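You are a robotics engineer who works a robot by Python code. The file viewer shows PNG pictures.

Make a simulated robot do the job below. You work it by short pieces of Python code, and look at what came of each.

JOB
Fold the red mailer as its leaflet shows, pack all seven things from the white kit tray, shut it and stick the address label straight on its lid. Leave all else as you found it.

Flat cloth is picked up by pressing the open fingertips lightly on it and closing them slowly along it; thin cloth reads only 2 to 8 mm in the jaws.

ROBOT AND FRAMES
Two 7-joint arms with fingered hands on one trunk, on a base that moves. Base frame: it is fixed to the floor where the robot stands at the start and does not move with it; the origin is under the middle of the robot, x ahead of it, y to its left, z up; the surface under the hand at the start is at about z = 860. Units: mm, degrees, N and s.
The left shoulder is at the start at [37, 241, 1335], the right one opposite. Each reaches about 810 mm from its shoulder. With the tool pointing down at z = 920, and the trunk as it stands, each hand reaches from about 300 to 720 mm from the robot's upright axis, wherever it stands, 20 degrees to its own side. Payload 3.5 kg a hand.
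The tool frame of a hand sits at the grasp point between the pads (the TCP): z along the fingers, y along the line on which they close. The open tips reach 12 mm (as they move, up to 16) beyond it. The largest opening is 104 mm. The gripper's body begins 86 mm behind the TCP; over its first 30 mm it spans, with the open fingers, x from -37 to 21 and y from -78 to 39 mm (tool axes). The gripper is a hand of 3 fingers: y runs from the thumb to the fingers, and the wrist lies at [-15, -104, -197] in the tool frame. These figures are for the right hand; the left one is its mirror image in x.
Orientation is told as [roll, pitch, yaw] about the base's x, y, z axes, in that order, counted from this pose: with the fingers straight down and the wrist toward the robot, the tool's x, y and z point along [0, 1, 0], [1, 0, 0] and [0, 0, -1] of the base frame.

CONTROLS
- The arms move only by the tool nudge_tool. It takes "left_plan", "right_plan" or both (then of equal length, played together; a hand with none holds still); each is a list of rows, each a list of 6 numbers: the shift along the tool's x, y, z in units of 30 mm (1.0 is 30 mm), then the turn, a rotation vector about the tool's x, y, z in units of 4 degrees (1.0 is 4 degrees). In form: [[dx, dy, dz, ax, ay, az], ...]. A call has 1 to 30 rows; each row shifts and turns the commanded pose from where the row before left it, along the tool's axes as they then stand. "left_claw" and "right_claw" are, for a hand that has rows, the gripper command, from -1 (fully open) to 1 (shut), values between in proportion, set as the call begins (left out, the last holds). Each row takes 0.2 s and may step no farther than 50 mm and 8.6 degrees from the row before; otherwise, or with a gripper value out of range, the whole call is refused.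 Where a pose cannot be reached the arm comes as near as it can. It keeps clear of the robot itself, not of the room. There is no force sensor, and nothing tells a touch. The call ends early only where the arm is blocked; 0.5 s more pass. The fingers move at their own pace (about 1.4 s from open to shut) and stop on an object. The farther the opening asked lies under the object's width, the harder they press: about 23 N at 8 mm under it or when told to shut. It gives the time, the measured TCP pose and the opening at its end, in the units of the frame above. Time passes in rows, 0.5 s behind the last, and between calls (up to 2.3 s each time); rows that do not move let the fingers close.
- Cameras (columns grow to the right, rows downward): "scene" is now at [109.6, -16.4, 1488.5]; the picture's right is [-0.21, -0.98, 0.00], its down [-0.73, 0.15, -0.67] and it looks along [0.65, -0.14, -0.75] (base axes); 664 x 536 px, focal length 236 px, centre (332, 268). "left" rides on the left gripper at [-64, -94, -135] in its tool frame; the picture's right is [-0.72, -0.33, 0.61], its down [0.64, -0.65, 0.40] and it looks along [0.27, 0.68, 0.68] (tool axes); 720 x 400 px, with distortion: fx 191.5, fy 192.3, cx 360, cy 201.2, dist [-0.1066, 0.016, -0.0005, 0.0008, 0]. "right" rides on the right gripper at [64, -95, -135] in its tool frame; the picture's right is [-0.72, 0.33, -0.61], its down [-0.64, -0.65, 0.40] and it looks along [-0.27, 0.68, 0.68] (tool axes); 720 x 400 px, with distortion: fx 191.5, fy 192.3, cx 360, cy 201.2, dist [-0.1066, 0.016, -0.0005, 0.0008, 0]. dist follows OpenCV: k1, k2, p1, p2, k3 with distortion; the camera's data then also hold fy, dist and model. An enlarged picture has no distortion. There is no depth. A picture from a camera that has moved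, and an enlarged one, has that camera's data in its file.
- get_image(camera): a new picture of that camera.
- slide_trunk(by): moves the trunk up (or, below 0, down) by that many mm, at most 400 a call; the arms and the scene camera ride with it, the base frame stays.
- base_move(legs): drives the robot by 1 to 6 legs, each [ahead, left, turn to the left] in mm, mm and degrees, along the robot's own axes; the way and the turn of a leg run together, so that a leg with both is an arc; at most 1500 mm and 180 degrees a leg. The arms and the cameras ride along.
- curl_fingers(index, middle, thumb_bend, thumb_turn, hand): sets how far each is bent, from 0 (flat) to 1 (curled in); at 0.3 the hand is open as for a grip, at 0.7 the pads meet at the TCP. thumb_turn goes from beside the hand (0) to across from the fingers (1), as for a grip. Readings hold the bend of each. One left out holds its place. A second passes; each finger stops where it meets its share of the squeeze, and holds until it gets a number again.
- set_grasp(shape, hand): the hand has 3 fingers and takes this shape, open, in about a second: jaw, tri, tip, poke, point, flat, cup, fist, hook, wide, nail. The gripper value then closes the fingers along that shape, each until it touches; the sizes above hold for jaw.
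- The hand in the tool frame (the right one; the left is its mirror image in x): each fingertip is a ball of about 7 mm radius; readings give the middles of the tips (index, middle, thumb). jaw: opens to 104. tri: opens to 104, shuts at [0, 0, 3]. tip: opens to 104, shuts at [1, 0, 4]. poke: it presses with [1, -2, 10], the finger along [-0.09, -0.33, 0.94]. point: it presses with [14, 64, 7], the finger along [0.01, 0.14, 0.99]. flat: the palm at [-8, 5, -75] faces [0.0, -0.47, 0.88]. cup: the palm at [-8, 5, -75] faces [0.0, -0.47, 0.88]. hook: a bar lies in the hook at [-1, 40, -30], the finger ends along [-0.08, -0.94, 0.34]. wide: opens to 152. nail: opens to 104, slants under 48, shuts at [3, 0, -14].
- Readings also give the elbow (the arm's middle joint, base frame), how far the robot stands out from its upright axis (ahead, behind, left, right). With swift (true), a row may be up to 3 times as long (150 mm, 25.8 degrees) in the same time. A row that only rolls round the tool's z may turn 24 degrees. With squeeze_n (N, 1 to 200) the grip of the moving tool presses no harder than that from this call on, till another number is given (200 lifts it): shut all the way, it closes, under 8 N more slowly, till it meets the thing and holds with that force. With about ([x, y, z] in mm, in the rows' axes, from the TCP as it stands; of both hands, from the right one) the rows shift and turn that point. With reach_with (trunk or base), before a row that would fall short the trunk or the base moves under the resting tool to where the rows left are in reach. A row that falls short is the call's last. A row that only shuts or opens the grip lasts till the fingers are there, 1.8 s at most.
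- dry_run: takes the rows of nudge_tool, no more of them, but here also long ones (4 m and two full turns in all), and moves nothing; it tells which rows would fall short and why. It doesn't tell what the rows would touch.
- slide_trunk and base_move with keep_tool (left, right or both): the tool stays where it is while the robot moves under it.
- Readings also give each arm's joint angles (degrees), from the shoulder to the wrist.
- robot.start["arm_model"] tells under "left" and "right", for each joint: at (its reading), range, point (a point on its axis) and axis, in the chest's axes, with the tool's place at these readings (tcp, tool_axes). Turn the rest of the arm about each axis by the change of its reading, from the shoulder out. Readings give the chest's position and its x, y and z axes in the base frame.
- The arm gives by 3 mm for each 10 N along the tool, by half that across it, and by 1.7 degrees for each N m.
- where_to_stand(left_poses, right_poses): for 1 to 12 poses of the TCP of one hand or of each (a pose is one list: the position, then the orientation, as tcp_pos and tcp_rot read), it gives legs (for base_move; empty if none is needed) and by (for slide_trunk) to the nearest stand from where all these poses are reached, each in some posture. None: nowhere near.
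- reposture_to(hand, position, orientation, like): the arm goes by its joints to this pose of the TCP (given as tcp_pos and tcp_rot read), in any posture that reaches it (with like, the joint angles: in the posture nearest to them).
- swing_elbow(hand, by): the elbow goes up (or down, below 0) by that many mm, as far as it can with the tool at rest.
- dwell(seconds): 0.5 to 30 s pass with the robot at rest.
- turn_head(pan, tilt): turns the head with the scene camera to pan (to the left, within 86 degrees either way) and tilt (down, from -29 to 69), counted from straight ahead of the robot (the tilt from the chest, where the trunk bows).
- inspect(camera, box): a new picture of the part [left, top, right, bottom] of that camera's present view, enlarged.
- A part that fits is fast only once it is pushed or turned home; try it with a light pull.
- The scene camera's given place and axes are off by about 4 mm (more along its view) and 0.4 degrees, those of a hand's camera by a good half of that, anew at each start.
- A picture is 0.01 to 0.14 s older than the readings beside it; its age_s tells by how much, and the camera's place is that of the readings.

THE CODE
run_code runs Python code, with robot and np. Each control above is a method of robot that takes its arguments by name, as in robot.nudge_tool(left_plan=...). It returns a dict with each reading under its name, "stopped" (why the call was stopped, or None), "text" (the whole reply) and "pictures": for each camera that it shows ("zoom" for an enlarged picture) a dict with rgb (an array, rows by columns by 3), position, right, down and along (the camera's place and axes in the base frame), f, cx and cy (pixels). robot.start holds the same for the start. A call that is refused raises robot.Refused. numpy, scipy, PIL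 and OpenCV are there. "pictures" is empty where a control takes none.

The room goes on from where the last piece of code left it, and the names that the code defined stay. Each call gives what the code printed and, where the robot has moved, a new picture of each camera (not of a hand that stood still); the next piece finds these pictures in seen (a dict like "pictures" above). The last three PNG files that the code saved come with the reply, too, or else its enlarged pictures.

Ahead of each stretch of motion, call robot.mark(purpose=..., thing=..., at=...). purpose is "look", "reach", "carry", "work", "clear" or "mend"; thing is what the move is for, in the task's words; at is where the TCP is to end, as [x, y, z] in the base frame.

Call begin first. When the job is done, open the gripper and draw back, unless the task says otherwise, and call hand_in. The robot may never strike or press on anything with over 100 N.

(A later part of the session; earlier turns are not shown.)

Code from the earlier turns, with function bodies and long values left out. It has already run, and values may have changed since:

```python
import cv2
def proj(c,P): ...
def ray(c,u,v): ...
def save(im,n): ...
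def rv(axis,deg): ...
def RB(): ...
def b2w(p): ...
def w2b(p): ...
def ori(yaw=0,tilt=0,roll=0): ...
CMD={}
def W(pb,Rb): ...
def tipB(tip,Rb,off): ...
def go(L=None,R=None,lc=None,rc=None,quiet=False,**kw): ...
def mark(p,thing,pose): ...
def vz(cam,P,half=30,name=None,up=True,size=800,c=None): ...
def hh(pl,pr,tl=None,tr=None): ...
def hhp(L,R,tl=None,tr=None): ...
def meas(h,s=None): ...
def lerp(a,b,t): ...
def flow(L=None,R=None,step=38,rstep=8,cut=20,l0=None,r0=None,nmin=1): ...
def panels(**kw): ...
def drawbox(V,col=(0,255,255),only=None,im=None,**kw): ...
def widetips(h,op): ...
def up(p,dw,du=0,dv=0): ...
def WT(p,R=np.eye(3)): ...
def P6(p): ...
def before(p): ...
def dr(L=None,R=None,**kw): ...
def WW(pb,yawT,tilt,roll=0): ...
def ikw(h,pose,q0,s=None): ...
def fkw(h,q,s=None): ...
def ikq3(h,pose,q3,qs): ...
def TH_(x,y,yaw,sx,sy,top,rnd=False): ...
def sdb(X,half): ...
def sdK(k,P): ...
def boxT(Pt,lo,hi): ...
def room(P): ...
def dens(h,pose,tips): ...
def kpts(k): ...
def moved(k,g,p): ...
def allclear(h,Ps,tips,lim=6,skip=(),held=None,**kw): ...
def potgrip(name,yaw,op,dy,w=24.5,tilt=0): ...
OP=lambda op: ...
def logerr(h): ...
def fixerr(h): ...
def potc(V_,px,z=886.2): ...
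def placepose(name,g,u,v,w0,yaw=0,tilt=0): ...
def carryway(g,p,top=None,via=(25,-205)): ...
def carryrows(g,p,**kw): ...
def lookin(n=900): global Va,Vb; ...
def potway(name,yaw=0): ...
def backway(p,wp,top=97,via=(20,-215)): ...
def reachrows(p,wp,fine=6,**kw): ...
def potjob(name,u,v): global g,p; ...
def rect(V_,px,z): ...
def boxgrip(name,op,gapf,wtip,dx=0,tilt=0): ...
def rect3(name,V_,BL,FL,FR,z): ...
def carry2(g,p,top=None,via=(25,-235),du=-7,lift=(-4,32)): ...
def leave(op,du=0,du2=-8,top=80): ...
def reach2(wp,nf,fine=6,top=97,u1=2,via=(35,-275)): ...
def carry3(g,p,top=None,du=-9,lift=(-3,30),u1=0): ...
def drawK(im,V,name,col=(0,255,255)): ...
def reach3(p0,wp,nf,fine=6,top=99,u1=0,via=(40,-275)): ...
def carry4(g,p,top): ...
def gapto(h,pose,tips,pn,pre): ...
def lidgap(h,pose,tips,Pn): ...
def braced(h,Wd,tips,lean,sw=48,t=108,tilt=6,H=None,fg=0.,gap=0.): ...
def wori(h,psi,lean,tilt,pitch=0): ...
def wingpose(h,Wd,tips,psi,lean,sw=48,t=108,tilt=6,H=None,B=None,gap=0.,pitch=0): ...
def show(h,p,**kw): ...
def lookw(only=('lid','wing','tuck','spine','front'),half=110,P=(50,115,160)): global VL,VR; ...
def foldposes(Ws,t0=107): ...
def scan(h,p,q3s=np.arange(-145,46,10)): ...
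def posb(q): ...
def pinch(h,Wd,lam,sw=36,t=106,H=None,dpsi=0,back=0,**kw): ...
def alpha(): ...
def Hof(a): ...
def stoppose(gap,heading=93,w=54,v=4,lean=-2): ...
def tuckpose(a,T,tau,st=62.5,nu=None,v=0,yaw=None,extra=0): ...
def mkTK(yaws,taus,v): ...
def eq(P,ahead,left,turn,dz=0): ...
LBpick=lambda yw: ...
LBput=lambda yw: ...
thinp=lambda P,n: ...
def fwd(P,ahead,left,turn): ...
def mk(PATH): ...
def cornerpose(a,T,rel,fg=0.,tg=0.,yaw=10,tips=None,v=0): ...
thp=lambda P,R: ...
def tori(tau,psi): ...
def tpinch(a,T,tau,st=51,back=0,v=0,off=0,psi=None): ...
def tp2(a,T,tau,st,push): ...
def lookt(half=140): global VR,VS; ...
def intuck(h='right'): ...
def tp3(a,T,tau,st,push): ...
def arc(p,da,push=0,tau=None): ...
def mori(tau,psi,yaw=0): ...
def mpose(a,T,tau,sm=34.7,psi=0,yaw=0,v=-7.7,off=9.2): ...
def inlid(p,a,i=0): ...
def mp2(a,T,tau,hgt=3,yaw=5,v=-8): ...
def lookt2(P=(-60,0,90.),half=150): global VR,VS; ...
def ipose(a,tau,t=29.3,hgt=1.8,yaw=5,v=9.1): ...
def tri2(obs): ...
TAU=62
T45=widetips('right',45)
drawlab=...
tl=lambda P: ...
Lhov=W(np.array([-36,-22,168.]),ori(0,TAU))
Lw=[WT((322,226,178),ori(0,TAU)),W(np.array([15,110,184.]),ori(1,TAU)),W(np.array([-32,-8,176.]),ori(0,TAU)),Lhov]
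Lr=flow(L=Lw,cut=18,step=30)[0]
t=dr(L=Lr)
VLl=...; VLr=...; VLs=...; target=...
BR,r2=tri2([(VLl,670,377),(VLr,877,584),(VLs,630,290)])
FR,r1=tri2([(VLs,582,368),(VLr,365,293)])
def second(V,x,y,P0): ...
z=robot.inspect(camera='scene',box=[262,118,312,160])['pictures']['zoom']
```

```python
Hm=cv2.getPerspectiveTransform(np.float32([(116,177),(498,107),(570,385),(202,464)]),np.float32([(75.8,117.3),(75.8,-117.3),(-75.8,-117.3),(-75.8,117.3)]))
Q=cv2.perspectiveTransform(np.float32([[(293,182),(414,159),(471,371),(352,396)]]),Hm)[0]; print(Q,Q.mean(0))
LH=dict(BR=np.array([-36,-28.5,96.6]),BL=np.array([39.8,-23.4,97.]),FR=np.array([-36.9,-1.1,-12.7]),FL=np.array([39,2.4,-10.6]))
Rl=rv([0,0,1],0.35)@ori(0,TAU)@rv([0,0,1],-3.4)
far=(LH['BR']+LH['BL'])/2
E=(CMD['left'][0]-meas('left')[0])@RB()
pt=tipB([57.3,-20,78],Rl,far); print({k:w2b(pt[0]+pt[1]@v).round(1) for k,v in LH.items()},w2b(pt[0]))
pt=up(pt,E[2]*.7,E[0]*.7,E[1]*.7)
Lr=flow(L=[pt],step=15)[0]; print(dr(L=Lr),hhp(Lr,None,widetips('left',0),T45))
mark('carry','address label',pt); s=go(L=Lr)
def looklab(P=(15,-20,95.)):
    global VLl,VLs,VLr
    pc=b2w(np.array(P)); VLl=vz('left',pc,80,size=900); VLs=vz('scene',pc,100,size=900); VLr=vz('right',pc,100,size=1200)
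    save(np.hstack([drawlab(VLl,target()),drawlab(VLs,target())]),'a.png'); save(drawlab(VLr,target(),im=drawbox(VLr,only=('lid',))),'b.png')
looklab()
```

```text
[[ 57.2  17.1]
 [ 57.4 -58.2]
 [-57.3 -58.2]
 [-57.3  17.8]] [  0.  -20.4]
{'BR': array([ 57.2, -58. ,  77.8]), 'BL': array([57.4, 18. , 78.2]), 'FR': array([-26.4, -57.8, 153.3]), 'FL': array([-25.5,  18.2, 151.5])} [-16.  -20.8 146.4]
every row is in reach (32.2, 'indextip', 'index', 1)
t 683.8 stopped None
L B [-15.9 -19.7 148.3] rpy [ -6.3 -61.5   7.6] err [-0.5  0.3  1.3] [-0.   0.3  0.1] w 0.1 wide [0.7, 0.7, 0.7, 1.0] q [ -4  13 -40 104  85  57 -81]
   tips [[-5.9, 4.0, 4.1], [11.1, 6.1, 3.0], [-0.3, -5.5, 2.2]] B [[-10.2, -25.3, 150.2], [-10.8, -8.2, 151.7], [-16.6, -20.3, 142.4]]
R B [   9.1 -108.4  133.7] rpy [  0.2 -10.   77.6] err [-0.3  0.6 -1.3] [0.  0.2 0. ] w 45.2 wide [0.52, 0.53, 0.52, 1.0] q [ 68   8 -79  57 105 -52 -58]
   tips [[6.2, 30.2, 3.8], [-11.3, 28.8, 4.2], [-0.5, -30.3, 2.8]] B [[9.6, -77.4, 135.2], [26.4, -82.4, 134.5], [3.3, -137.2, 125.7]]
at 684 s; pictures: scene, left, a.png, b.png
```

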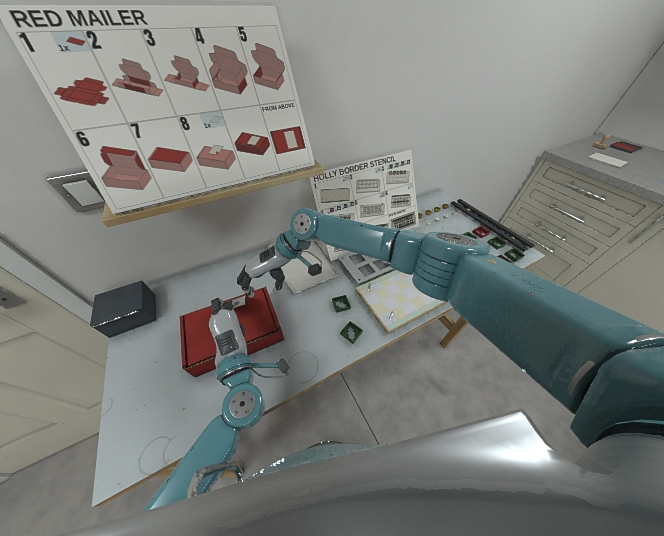

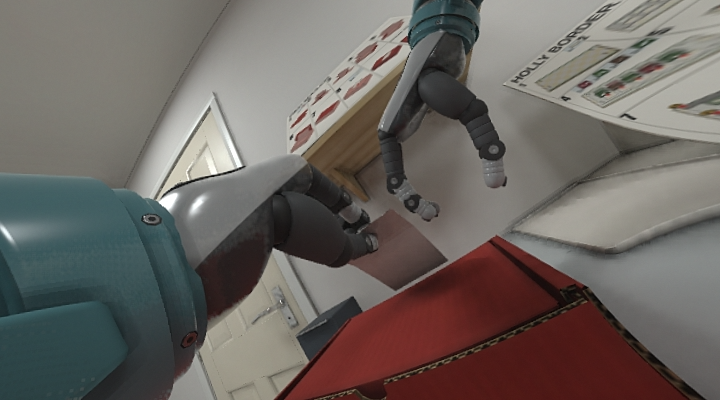

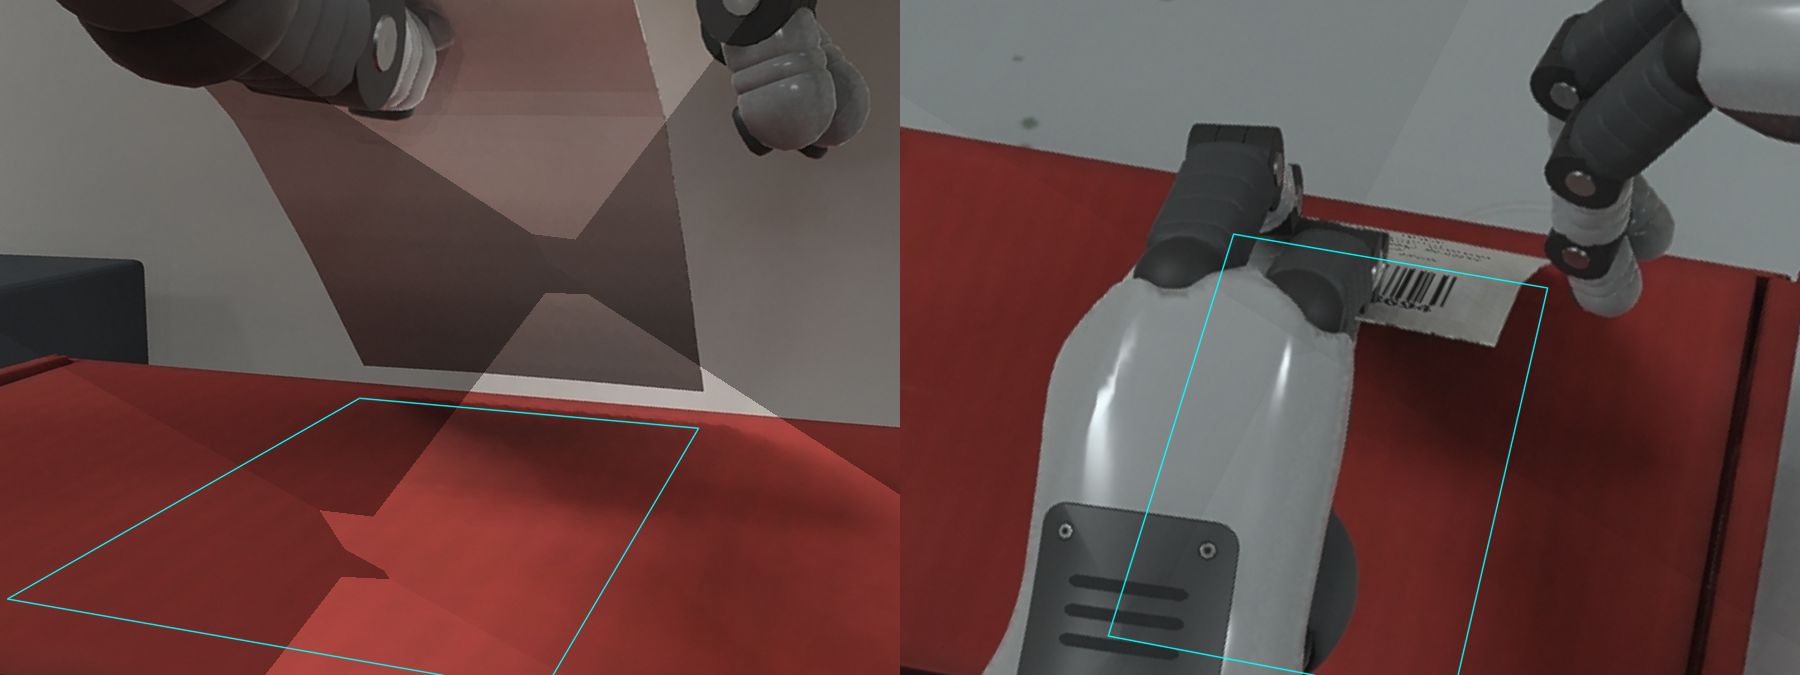

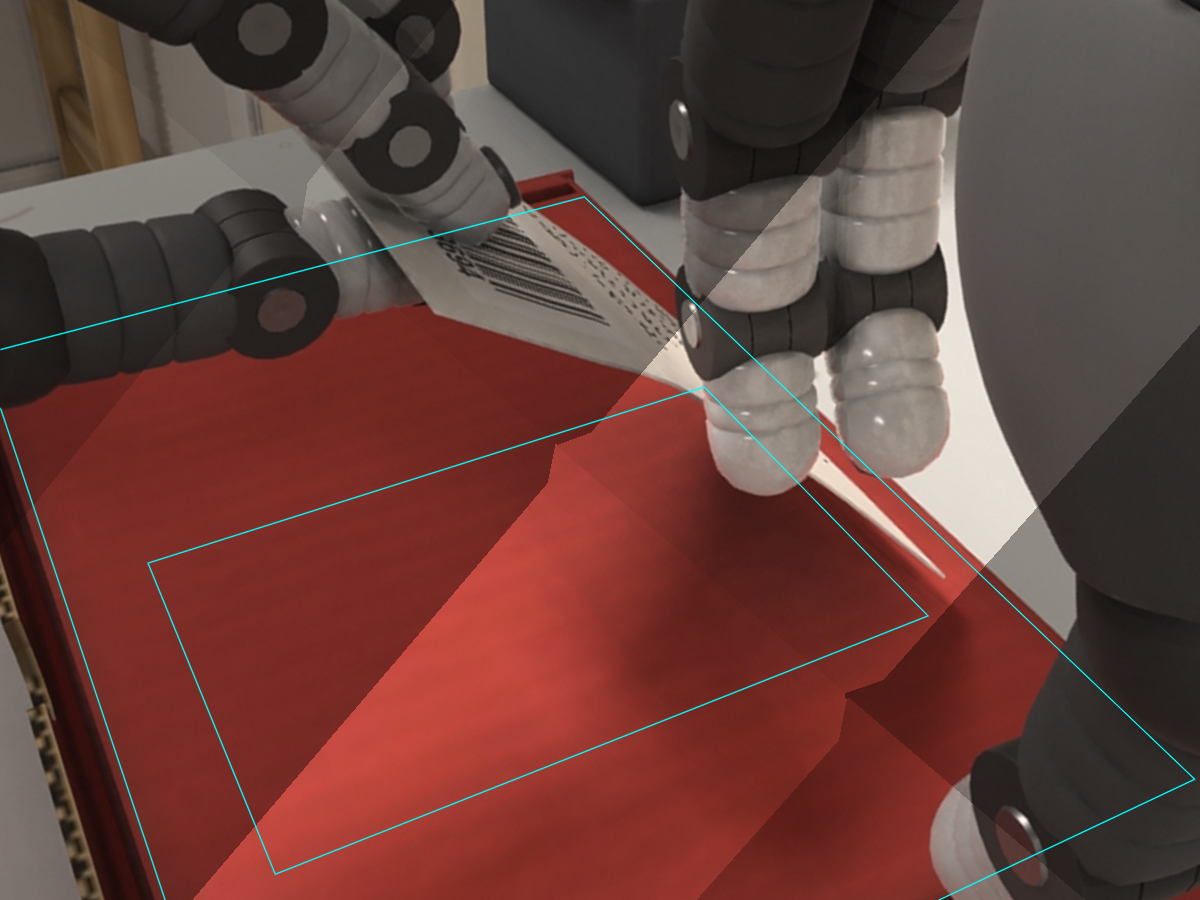

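```python
Pm=meas('left')
BR,r2=tri2([(VLl,703,391),(VLr,946,578)]); FR,r1=tri2([(VLs,595,346),(VLr,434,313)])
print('BR',w2b(BR),r2,tl(BR),'FR',w2b(FR),r1,tl(FR), proj(VLs,BR[None]))
print('BL',second(VLl,364,365,BR)); print([w2b(p).round(1) for p in target()])
# box corners as the right camera sees them, for a like-with-like comparison
VB=vz('right',b2w(np.array([0,-10,70.])),190,size=1500); save(drawbox(VB,only=('lid','outer','front')),'a.png')
```

```text
BR [ 60.  -58.2  78.8] [0.2, 0.2] [-37.5 -27.5  99.6] FR [-26.  -58.4 154.2] [0.1, 0.1] [-38.6  -2.  -11.9] [[651.5 259.8]]
BL [(array([ 4.2, -8.1, 91.2]), array([ 13.8, -39.9,  44.9])), (array([59.8, 17.8, 78.7]), array([ 38.3, -23. ,  99.9]))]
[array([57.5, 18. , 71.6]), array([ 57.5, -58. ,  71.6]), array([-56. , -58. ,  68.3]), array([-56. ,  18. ,  68.3])]
at 684 s; pictures: a.png
```

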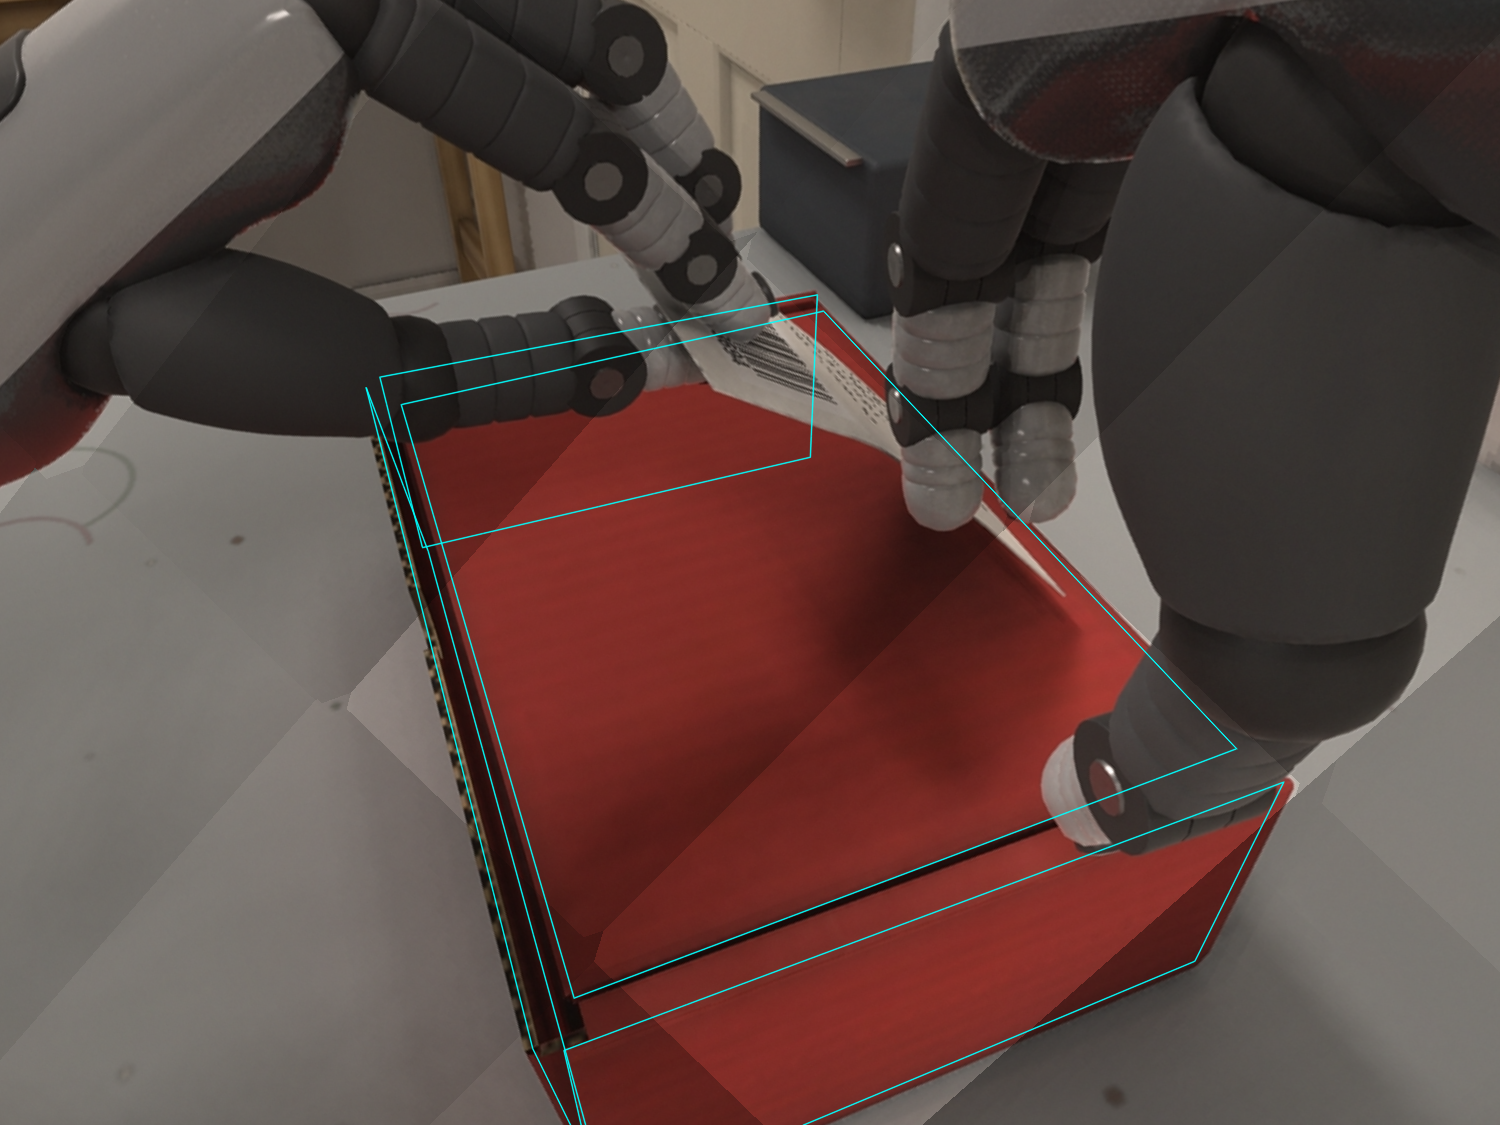

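```python
m0=w2b(meas('left')[0]); c0=CMD['left']
pts=[(-18.9,142),(-26,131),(-32,120),(-36.3,110),(-38.8,101.5)]
Lr=[up(c0,w-m0[2],u-m0[0],-0.1) for u,w in pts]
Lr=[lerp(c0,Lr[0],.6)]+Lr+[Lr[-1]]*2
T38=widetips('right',38)
Rh=W(np.array([43,-20.5,104.]),ori(65,0))
Rr=[CMD['right']]*2+flow(R=[W(np.array([34,-70,128.]),ori(70,5)),Rh],nmin=6)[1]
print(len(Lr),len(Rr),dr(L=Lr,R=Rr),hhp(Lr,Rr,widetips('left',0),T38),allclear('left',Lr,widetips('left',0),lim=12),allclear('left',Lr[-1:],widetips('left',10),lim=12),allclear('right',Rr,T38,lim=15))
print(dr(R=Rr+[up(Rh,-25)]),hh(Lr[-1],up(Rh,-25),widetips('left',0),T38))
```

```text
8 8 every row is in reach (34.9, 'indextip', 'index', 0) {} {'lid:thumbtip': (10.4, 0)} {}
right hand would fall short: row 9 (row 9: joint 2 at its end (1 is at the shoulder); short by 26.0 mm and 0.0 degrees; the last pose is in reach with the trunk moved by -150.0 mm; with reach_with the robot looks for a place from which the rows are in reach) (44.7, 'index', 'thumb')
at 684 s; pictures: scene
```

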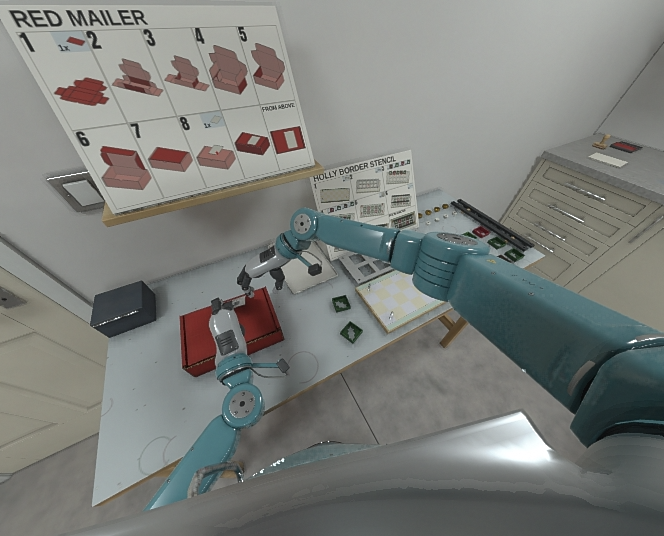

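```python
for yw,u in ((60,40),(56,41),(52,42),(48,42),(56,38)):
    Rh=W(np.array([u,-20.5,104.]),ori(yw,0))
    Rr=[CMD['right']]*2+flow(R=[W(np.array([30,-70,128.]),ori((yw+78)/2-4,5)),Rh],nmin=6)[1]
    t=dr(R=Rr+[up(Rh,-10),up(Rh,-20),up(Rh,-26),up(Rh,-32)]); print(yw,u,t[:150],hhp(Lr,Rr,widetips('left',0),T38),hh(Lr[-1],up(Rh,-25),widetips('left',0),T38))
```

```text
60 40 every row is in reach (34.9, 'indextip', 'index', 0) (38.9, 'index', 'thumb')
56 41 every row is in reach (34.9, 'indextip', 'index', 0) (37.4, 'index', 'thumb')
52 42 every row is in reach (34.9, 'indextip', 'index', 0) (35.9, 'index', 'thumb')
48 42 every row is in reach (34.9, 'indextip', 'index', 0) (33.6, 'index', 'thumb')
56 38 every row is in reach (34.9, 'indextip', 'index', 0) (34.7, 'index', 'thumb')
at 684 s; pictures: scene
```

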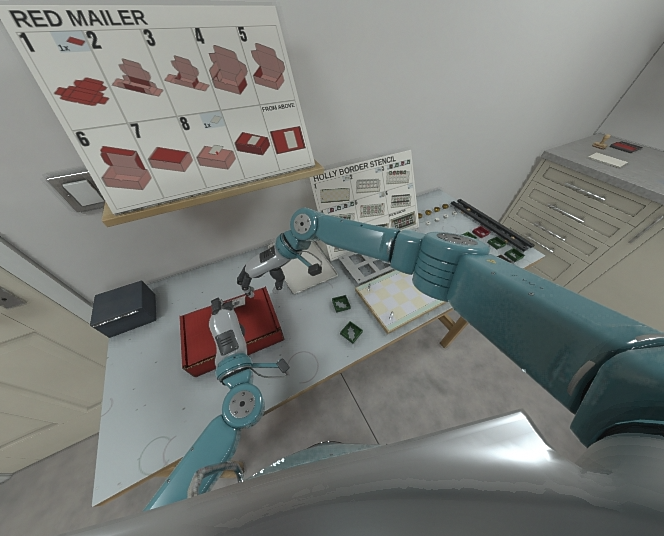

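```python
Rh=W(np.array([41,-21.5,104.]),ori(56,0))
Rr=[CMD['right']]*2+flow(R=[W(np.array([30,-70,128.]),ori(63,5)),Rh],nmin=6)[1]
print(len(Lr),len(Rr))
mark('carry','address label',Lr[-1])
s=go(L=Lr,R=Rr,rc=OP(30))
looklab(P=(10,-20,78.))
```

```text
8 8
t 685.9 stopped None
L B [-38.7 -20.2 100.6] rpy [ -6.3 -61.5   7.6] err [-0.4 -0.1  0.4] [-0.   0.3  0.1] w 0.1 wide [0.71, 0.71, 0.7, 1.0] q [ -6  13 -42  95  78  62 -71]
   tips [[-5.9, 4.0, 4.1], [10.5, 5.0, 2.1], [-0.3, -5.5, 2.2]] B [[-33.0, -25.8, 102.5], [-34.9, -9.4, 103.4], [-39.4, -20.9, 94.7]]
R B [ 40.4 -22.3 104.1] rpy [ 0.2 -0.2 56.1] err [-0.6 -0.8  0.1] [0.3 0.1 0.1] w 30.1 wide [0.59, 0.59, 0.59, 1.0] q [ 72 -15 -91  35  91 -41 -26]
   tips [[5.9, 22.3, 4.8], [-11.0, 22.2, 4.3], [0.7, -22.0, 2.7]] B [[48.0, -0.5, 99.4], [61.9, -10.0, 99.8], [27.6, -40.1, 101.3]]
at 686 s; pictures: scene, right, left, a.png, b.png
```

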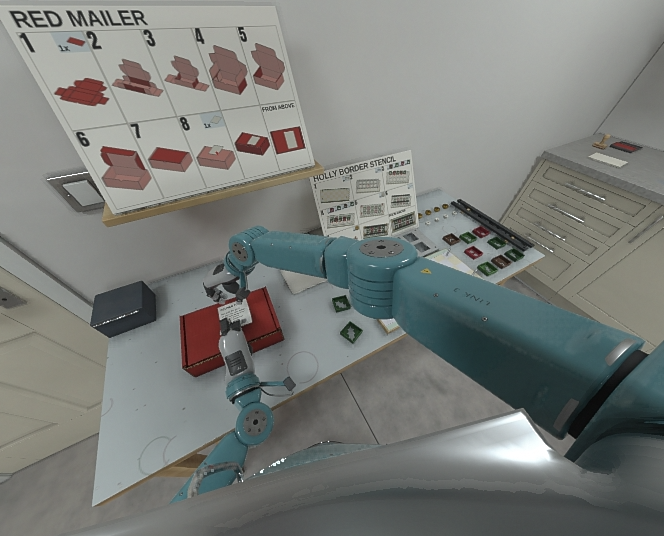

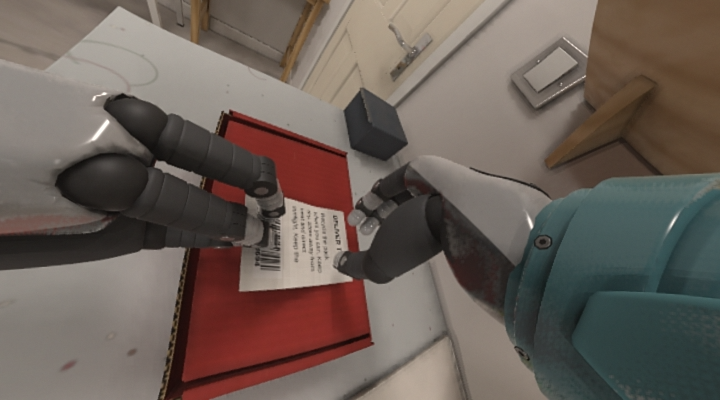

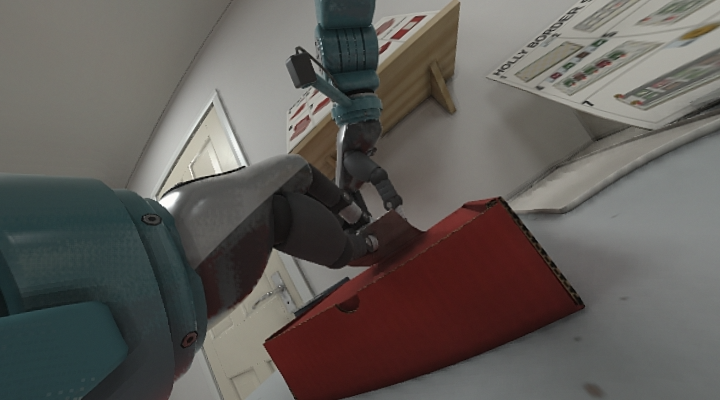

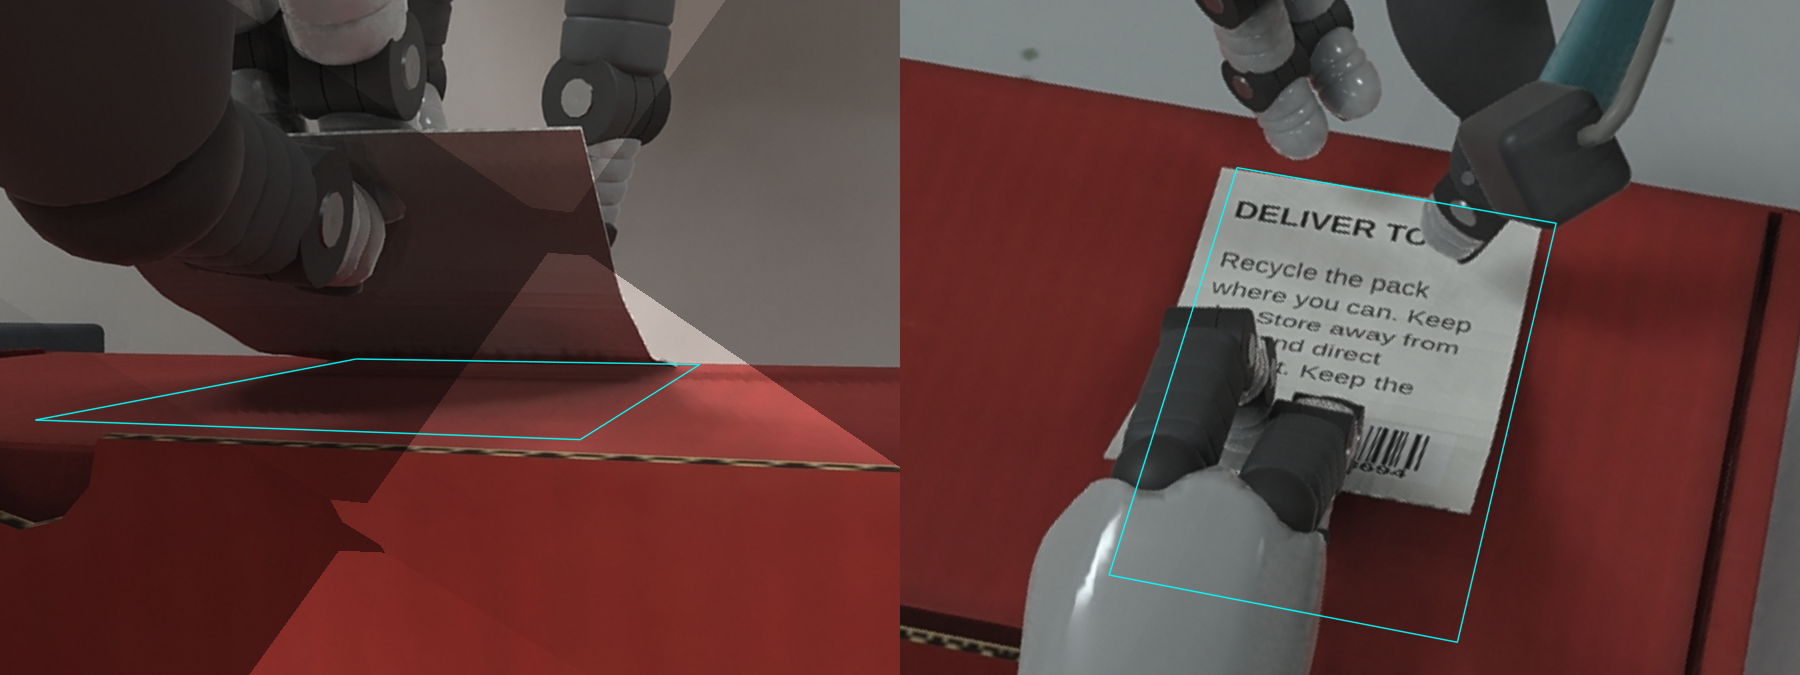

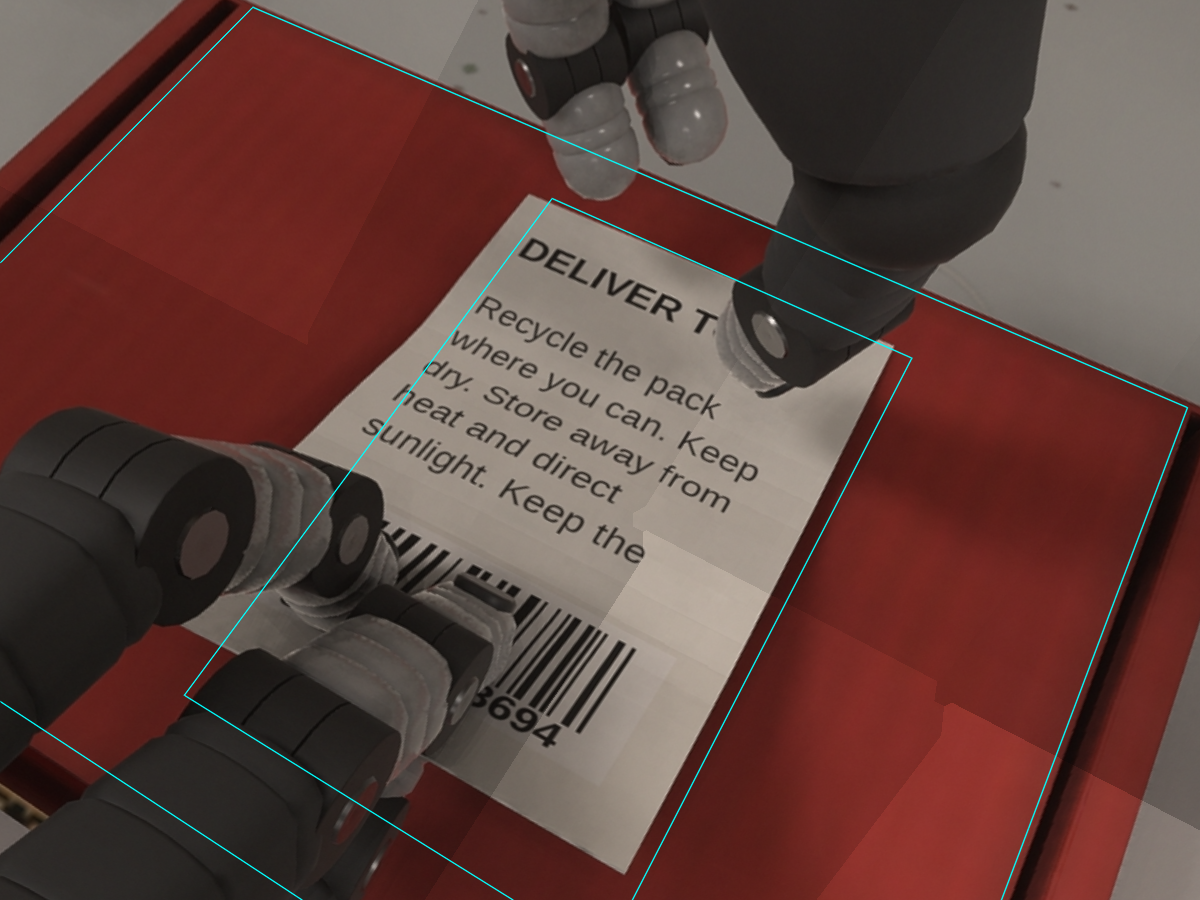

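```python
Pm=meas('left')
def onlid(V,x,y,hg=0.3):
    (o,d,ax,n),_=panels()['lid']; oo,dd=ray(V,x,y); ob=w2b(oo); db=RB().T@dd; p0=o-(1.5+hg)*n; return ob+db*((p0-ob)@n)/(db@n)
print('BL',onlid(VLs,321,167),onlid(VLr,528,194),'BR',onlid(VLs,642,222),onlid(VLr,895,345))
print('kinkL',onlid(VLr,420,328),onlid(VLs,297,240))
FR,r1=tri2([(VLs,571,513),(VLr,626,874),(VLl,581,127)]); print('FR',w2b(FR),r1,tl(FR)); print(second(VLs,203,457,FR))
print('lid corners',onlid(VLr,248,3,0),onlid(VLr,1192,411,0))
```

```text
BL [56.5 21.5 71.8] [55.9 22.5 71.8] BR [ 56.8 -54.9  71.8] [ 58.4 -54.4  71.9]
kinkL [19.3 23.6 70.8] [34.6 21.7 71.2]
FR [-49.1 -57.4 106.1] [1.1, 0.5, 0.9] [-37.   -2.5 -12. ]
[(array([-68. ,  11.8, 131.4]), array([ 31.4,  15.2, -40.1])), (array([-50. ,  18.6, 103.8]), array([ 39. ,  -0.1, -11.2]))]
lid corners [ 72.  104.7  72. ] [  71.2 -105.2   71.9]
at 686 s; pictures: none, as the robot has not moved
```

```python
c0=CMD['left']; p=(up(c0,0,0,1.0)[0], rv([0,0,1],-1.6)@c0[1]); mark('carry','address label',p)
s=go(L=[p]); looklab(P=(10,-20,78.))
```

```text
t 686.4 stopped None
L B [-39.5 -20.   99.7] rpy [ -6.5 -61.6   6.3] err [-1.1 -0.9 -0.5] [-0.1  0.2  0.2] w 0.1 wide [0.71, 0.71, 0.7, 1.0] q [ -6  14 -43  95  78  60 -70]
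   tips [[-5.9, 4.0, 4.1], [10.5, 5.0, 2.1], [-0.3, -5.5, 2.2]] B [[-33.9, -25.8, 101.6], [-35.4, -9.3, 102.5], [-40.1, -20.7, 93.8]]
R B [ 41.7 -20.8 103.8] rpy [ 0.2 -0.2 55.9] err [ 0.7  0.7 -0.2] [ 0.3  0.1 -0.1] w 30.1 wide [0.59, 0.59, 0.59, 1.0] q [ 72 -15 -92  35  90 -41 -25]
   tips [[5.9, 22.3, 4.8], [-11.0, 22.2, 4.3], [0.7, -22.0, 2.7]] B [[49.3, 1.0, 99.1], [63.3, -8.5, 99.5], [28.8, -38.6, 101.0]]
at 686 s; pictures: scene, a.png, b.png
```

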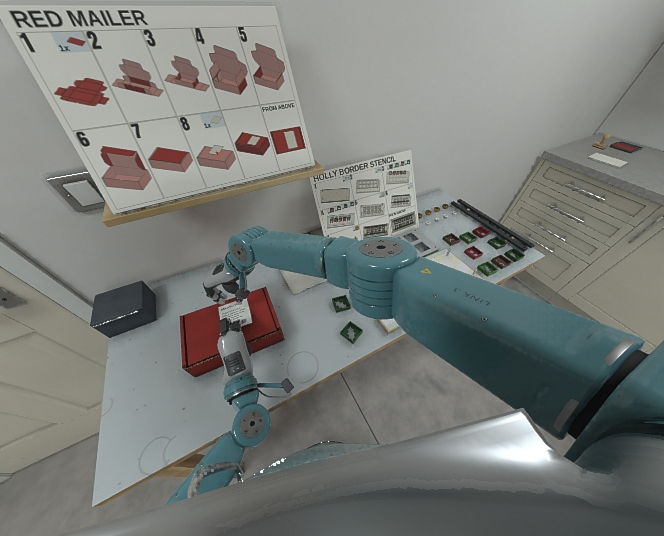

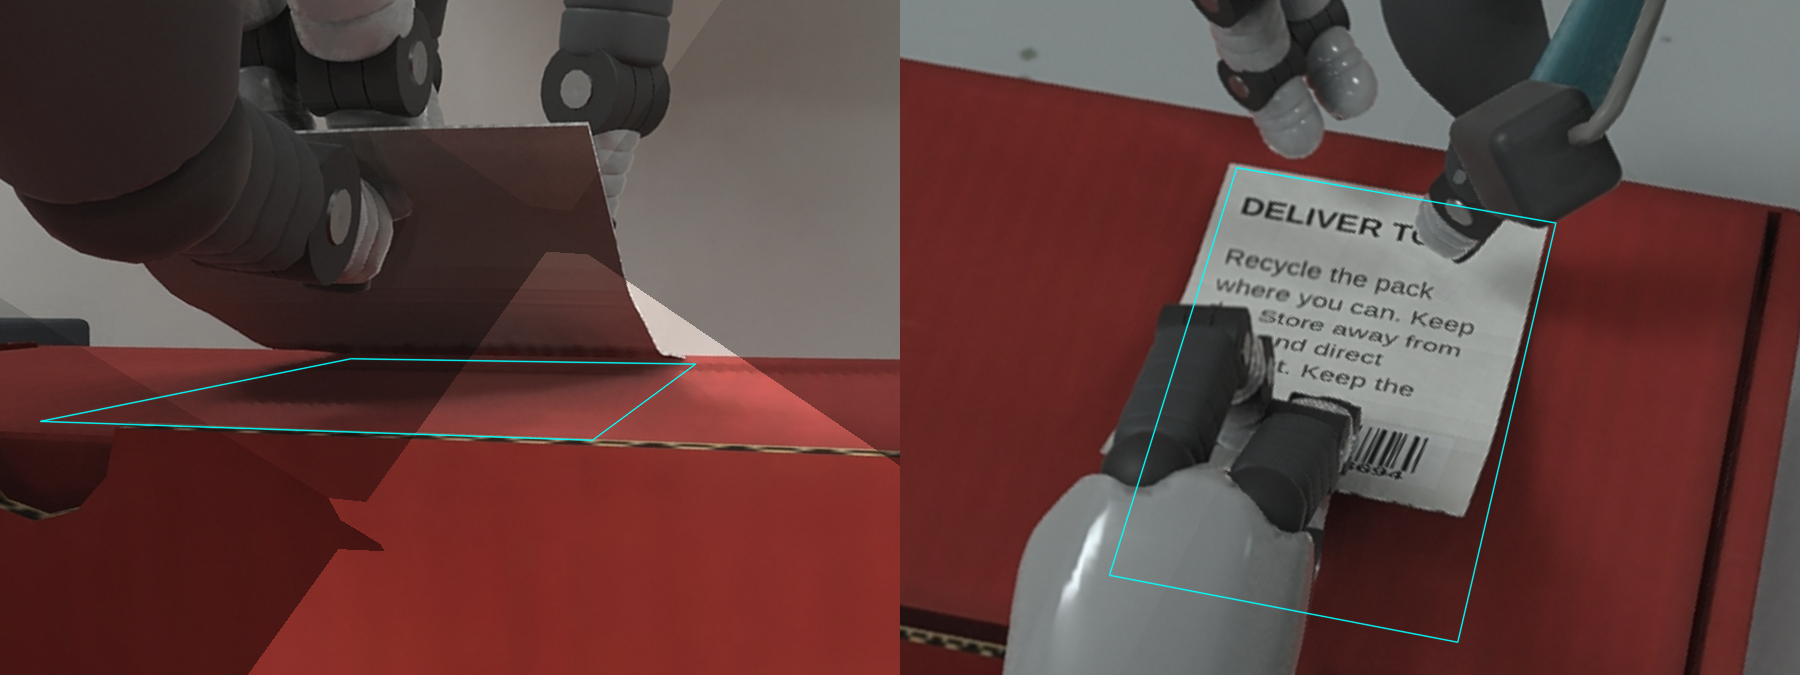

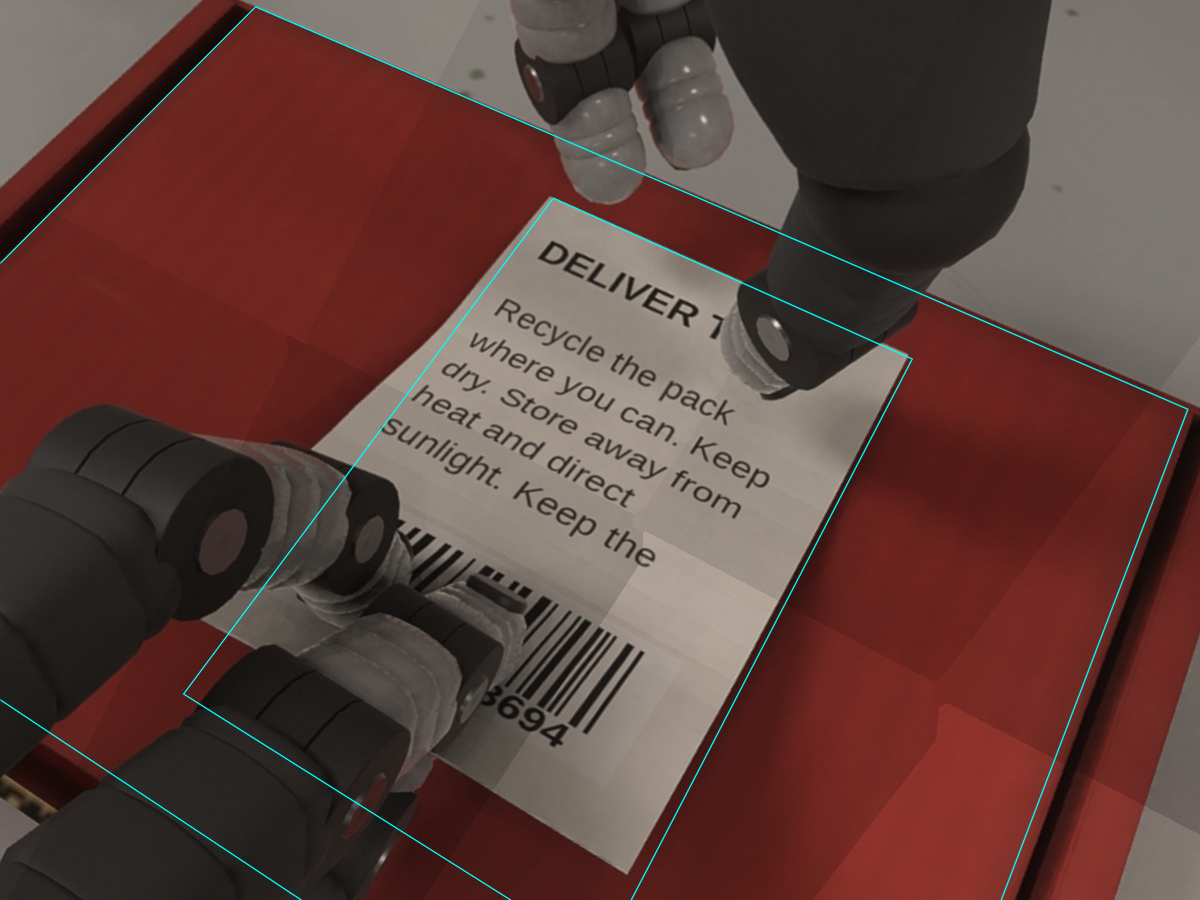

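```python
c0=CMD['right']; Rr=[up(c0,w-104) for w in (95,88,85,82,79.5)]
mark('work','address label',Rr[-1]); s=go(R=Rr); looklab(P=(10,-20,78.))
```

```text
t 687.9 stopped None
L B [-40.  -20.1  99.9] rpy [ -6.4 -61.6   6.3] err [-1.6 -1.  -0.3] [-0.   0.2  0.3] w 0.1 wide [0.7, 0.71, 0.7, 1.0] q [ -6  14 -43  95  78  60 -70]
   tips [[-5.9, 4.0, 4.1], [11.5, 6.6, 3.2], [0.6, -5.7, 3.3]] B [[-34.4, -25.9, 101.8], [-34.2, -8.3, 103.6], [-39.8, -19.9, 93.3]]
R B [ 42.  -19.3  83.6] rpy [ 0.3 -0.3 55.9] err [1.  2.2 4.1] [ 0.4  0.1 -0.1] w 31.3 wide [0.6, 0.59, 0.58, 1.0] q [ 69 -19 -89  26  92 -41 -33]
   tips [[6.2, 21.6, 3.1], [-11.0, 22.2, 4.3], [-0.4, -23.0, 3.1]] B [[49.0, 2.1, 80.6], [63.5, -7.1, 79.4], [29.4, -38.6, 80.4]]
at 688 s; pictures: scene, right, a.png, b.png
```

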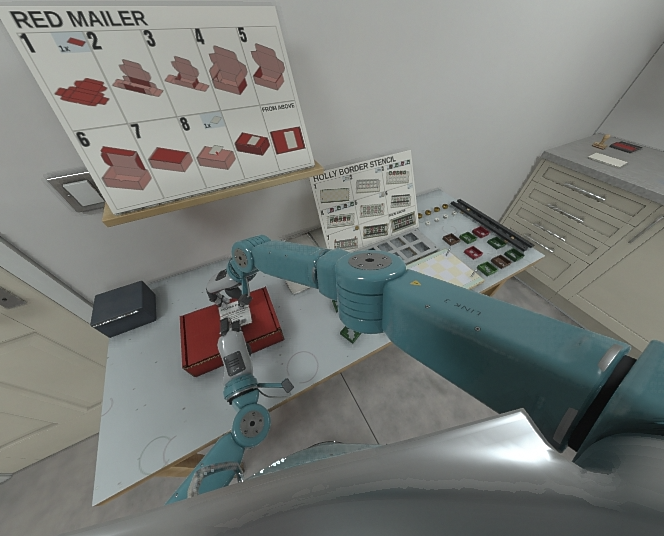

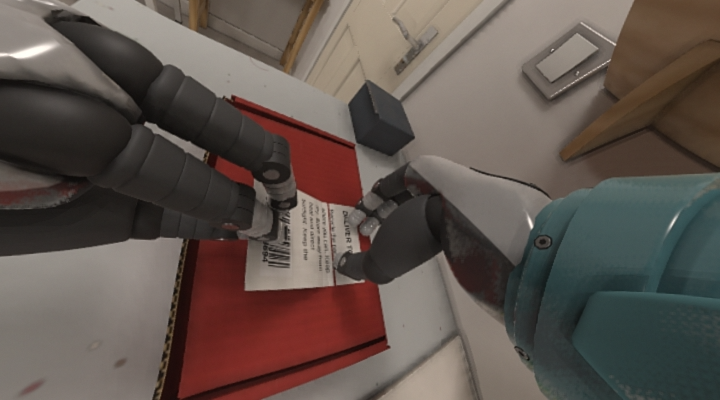

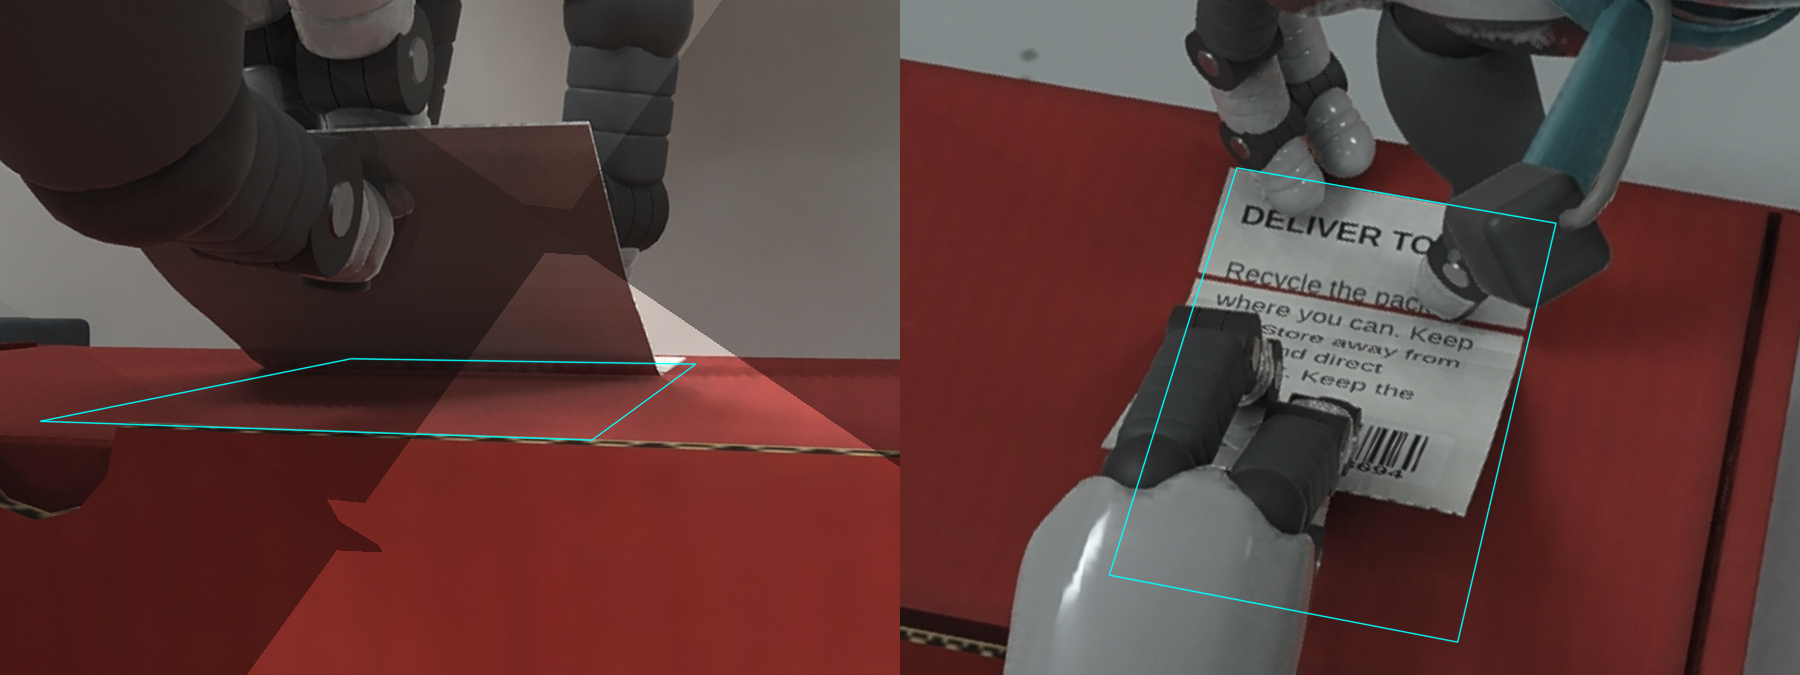

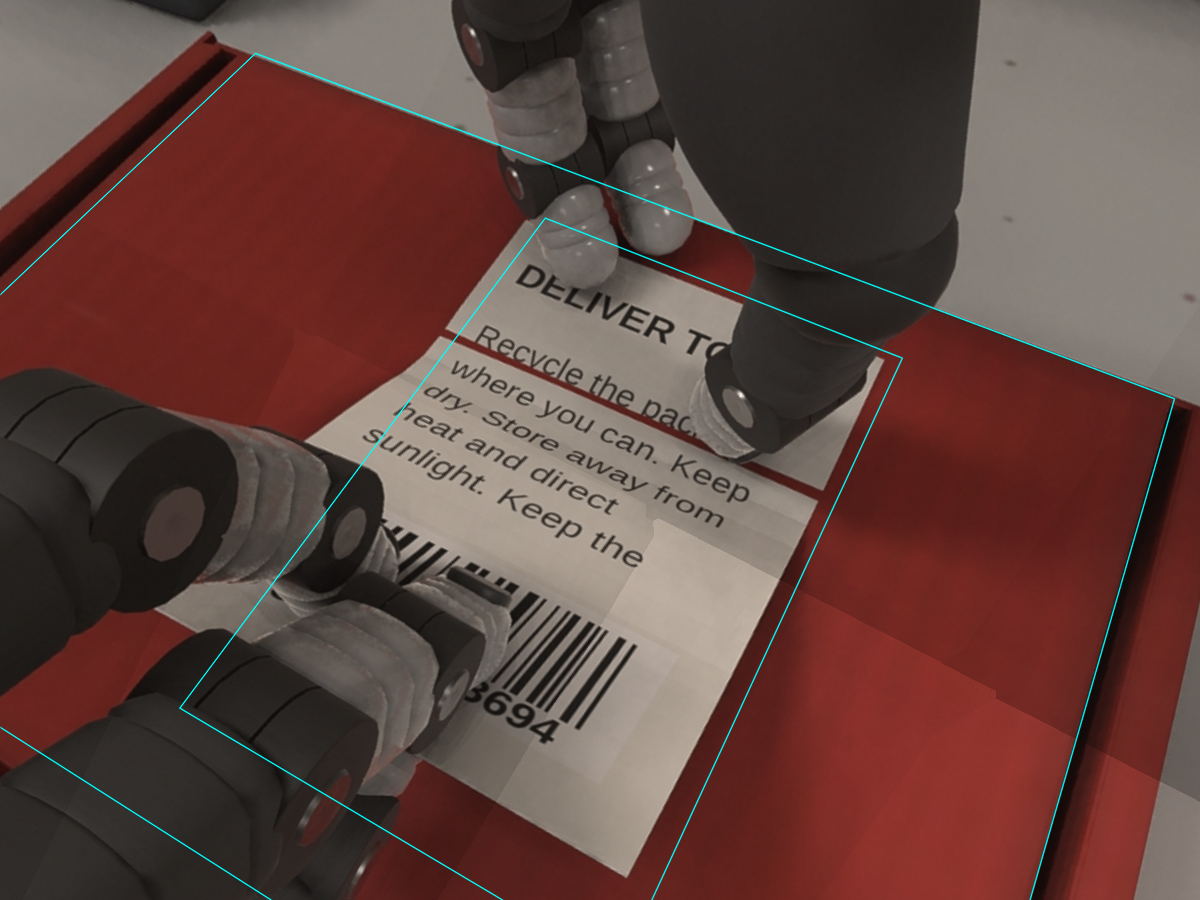

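```python
c0=CMD['left']
Lr=[up(c0,dw,du) for du,dw in ((0,0),(-2,0),(-12,0),(-26,1),(-45,4),(-62,10))]
print(allclear('left',Lr,widetips('left',14),lim=12),dr(L=Lr),hhp(Lr,None,widetips('left',14),widetips('right',30)))
mark('clear','address label',Lr[-1]); s=go(L=Lr,lc=OP(13)); looklab(P=(0,-20,74.))
```

```text
{'front:thumb': (7.0, 2), 'lid:thumbtip': (8.6, 0), 'tuck:thumb': (10.8, 1), 'tuck:thumbtip': (10.6, 2), 'front:thumbtip': (8.1, 3)} every row is in reach (36.0, 'index', 'thumb', 0)
t 691.3 stopped None
L B [-100.7  -21.3  110.5] rpy [ -6.4 -61.6   6.3] err [-0.4 -2.2  0.3] [-0.   0.2  0.3] w 12.0 wide [0.65, 0.65, 0.65, 1.0] q [-13  15 -47 102  74  66 -72]
   tips [[-7.1, 13.6, 4.1], [10.9, 14.4, 3.4], [0.7, -13.8, 3.2]] B [[-90.6, -27.8, 120.9], [-91.0, -9.8, 121.0], [-104.4, -21.4, 96.8]]
R B [ 40.7 -17.8  82.8] rpy [ 0.2 -0.4 56. ] err [-0.3  3.7  3.3] [ 0.4 -0.1  0. ] w 28.1 wide [0.59, 0.58, 0.6, 1.0] q [ 69 -19 -89  26  92 -40 -33]
   tips [[5.6, 21.8, 4.2], [-11.0, 22.2, 4.3], [-0.7, -22.2, 3.2]] B [[48.3, 3.4, 78.8], [62.3, -5.5, 78.6], [28.9, -36.6, 79.4]]
at 691 s; pictures: scene, right, left, a.png, b.png
```

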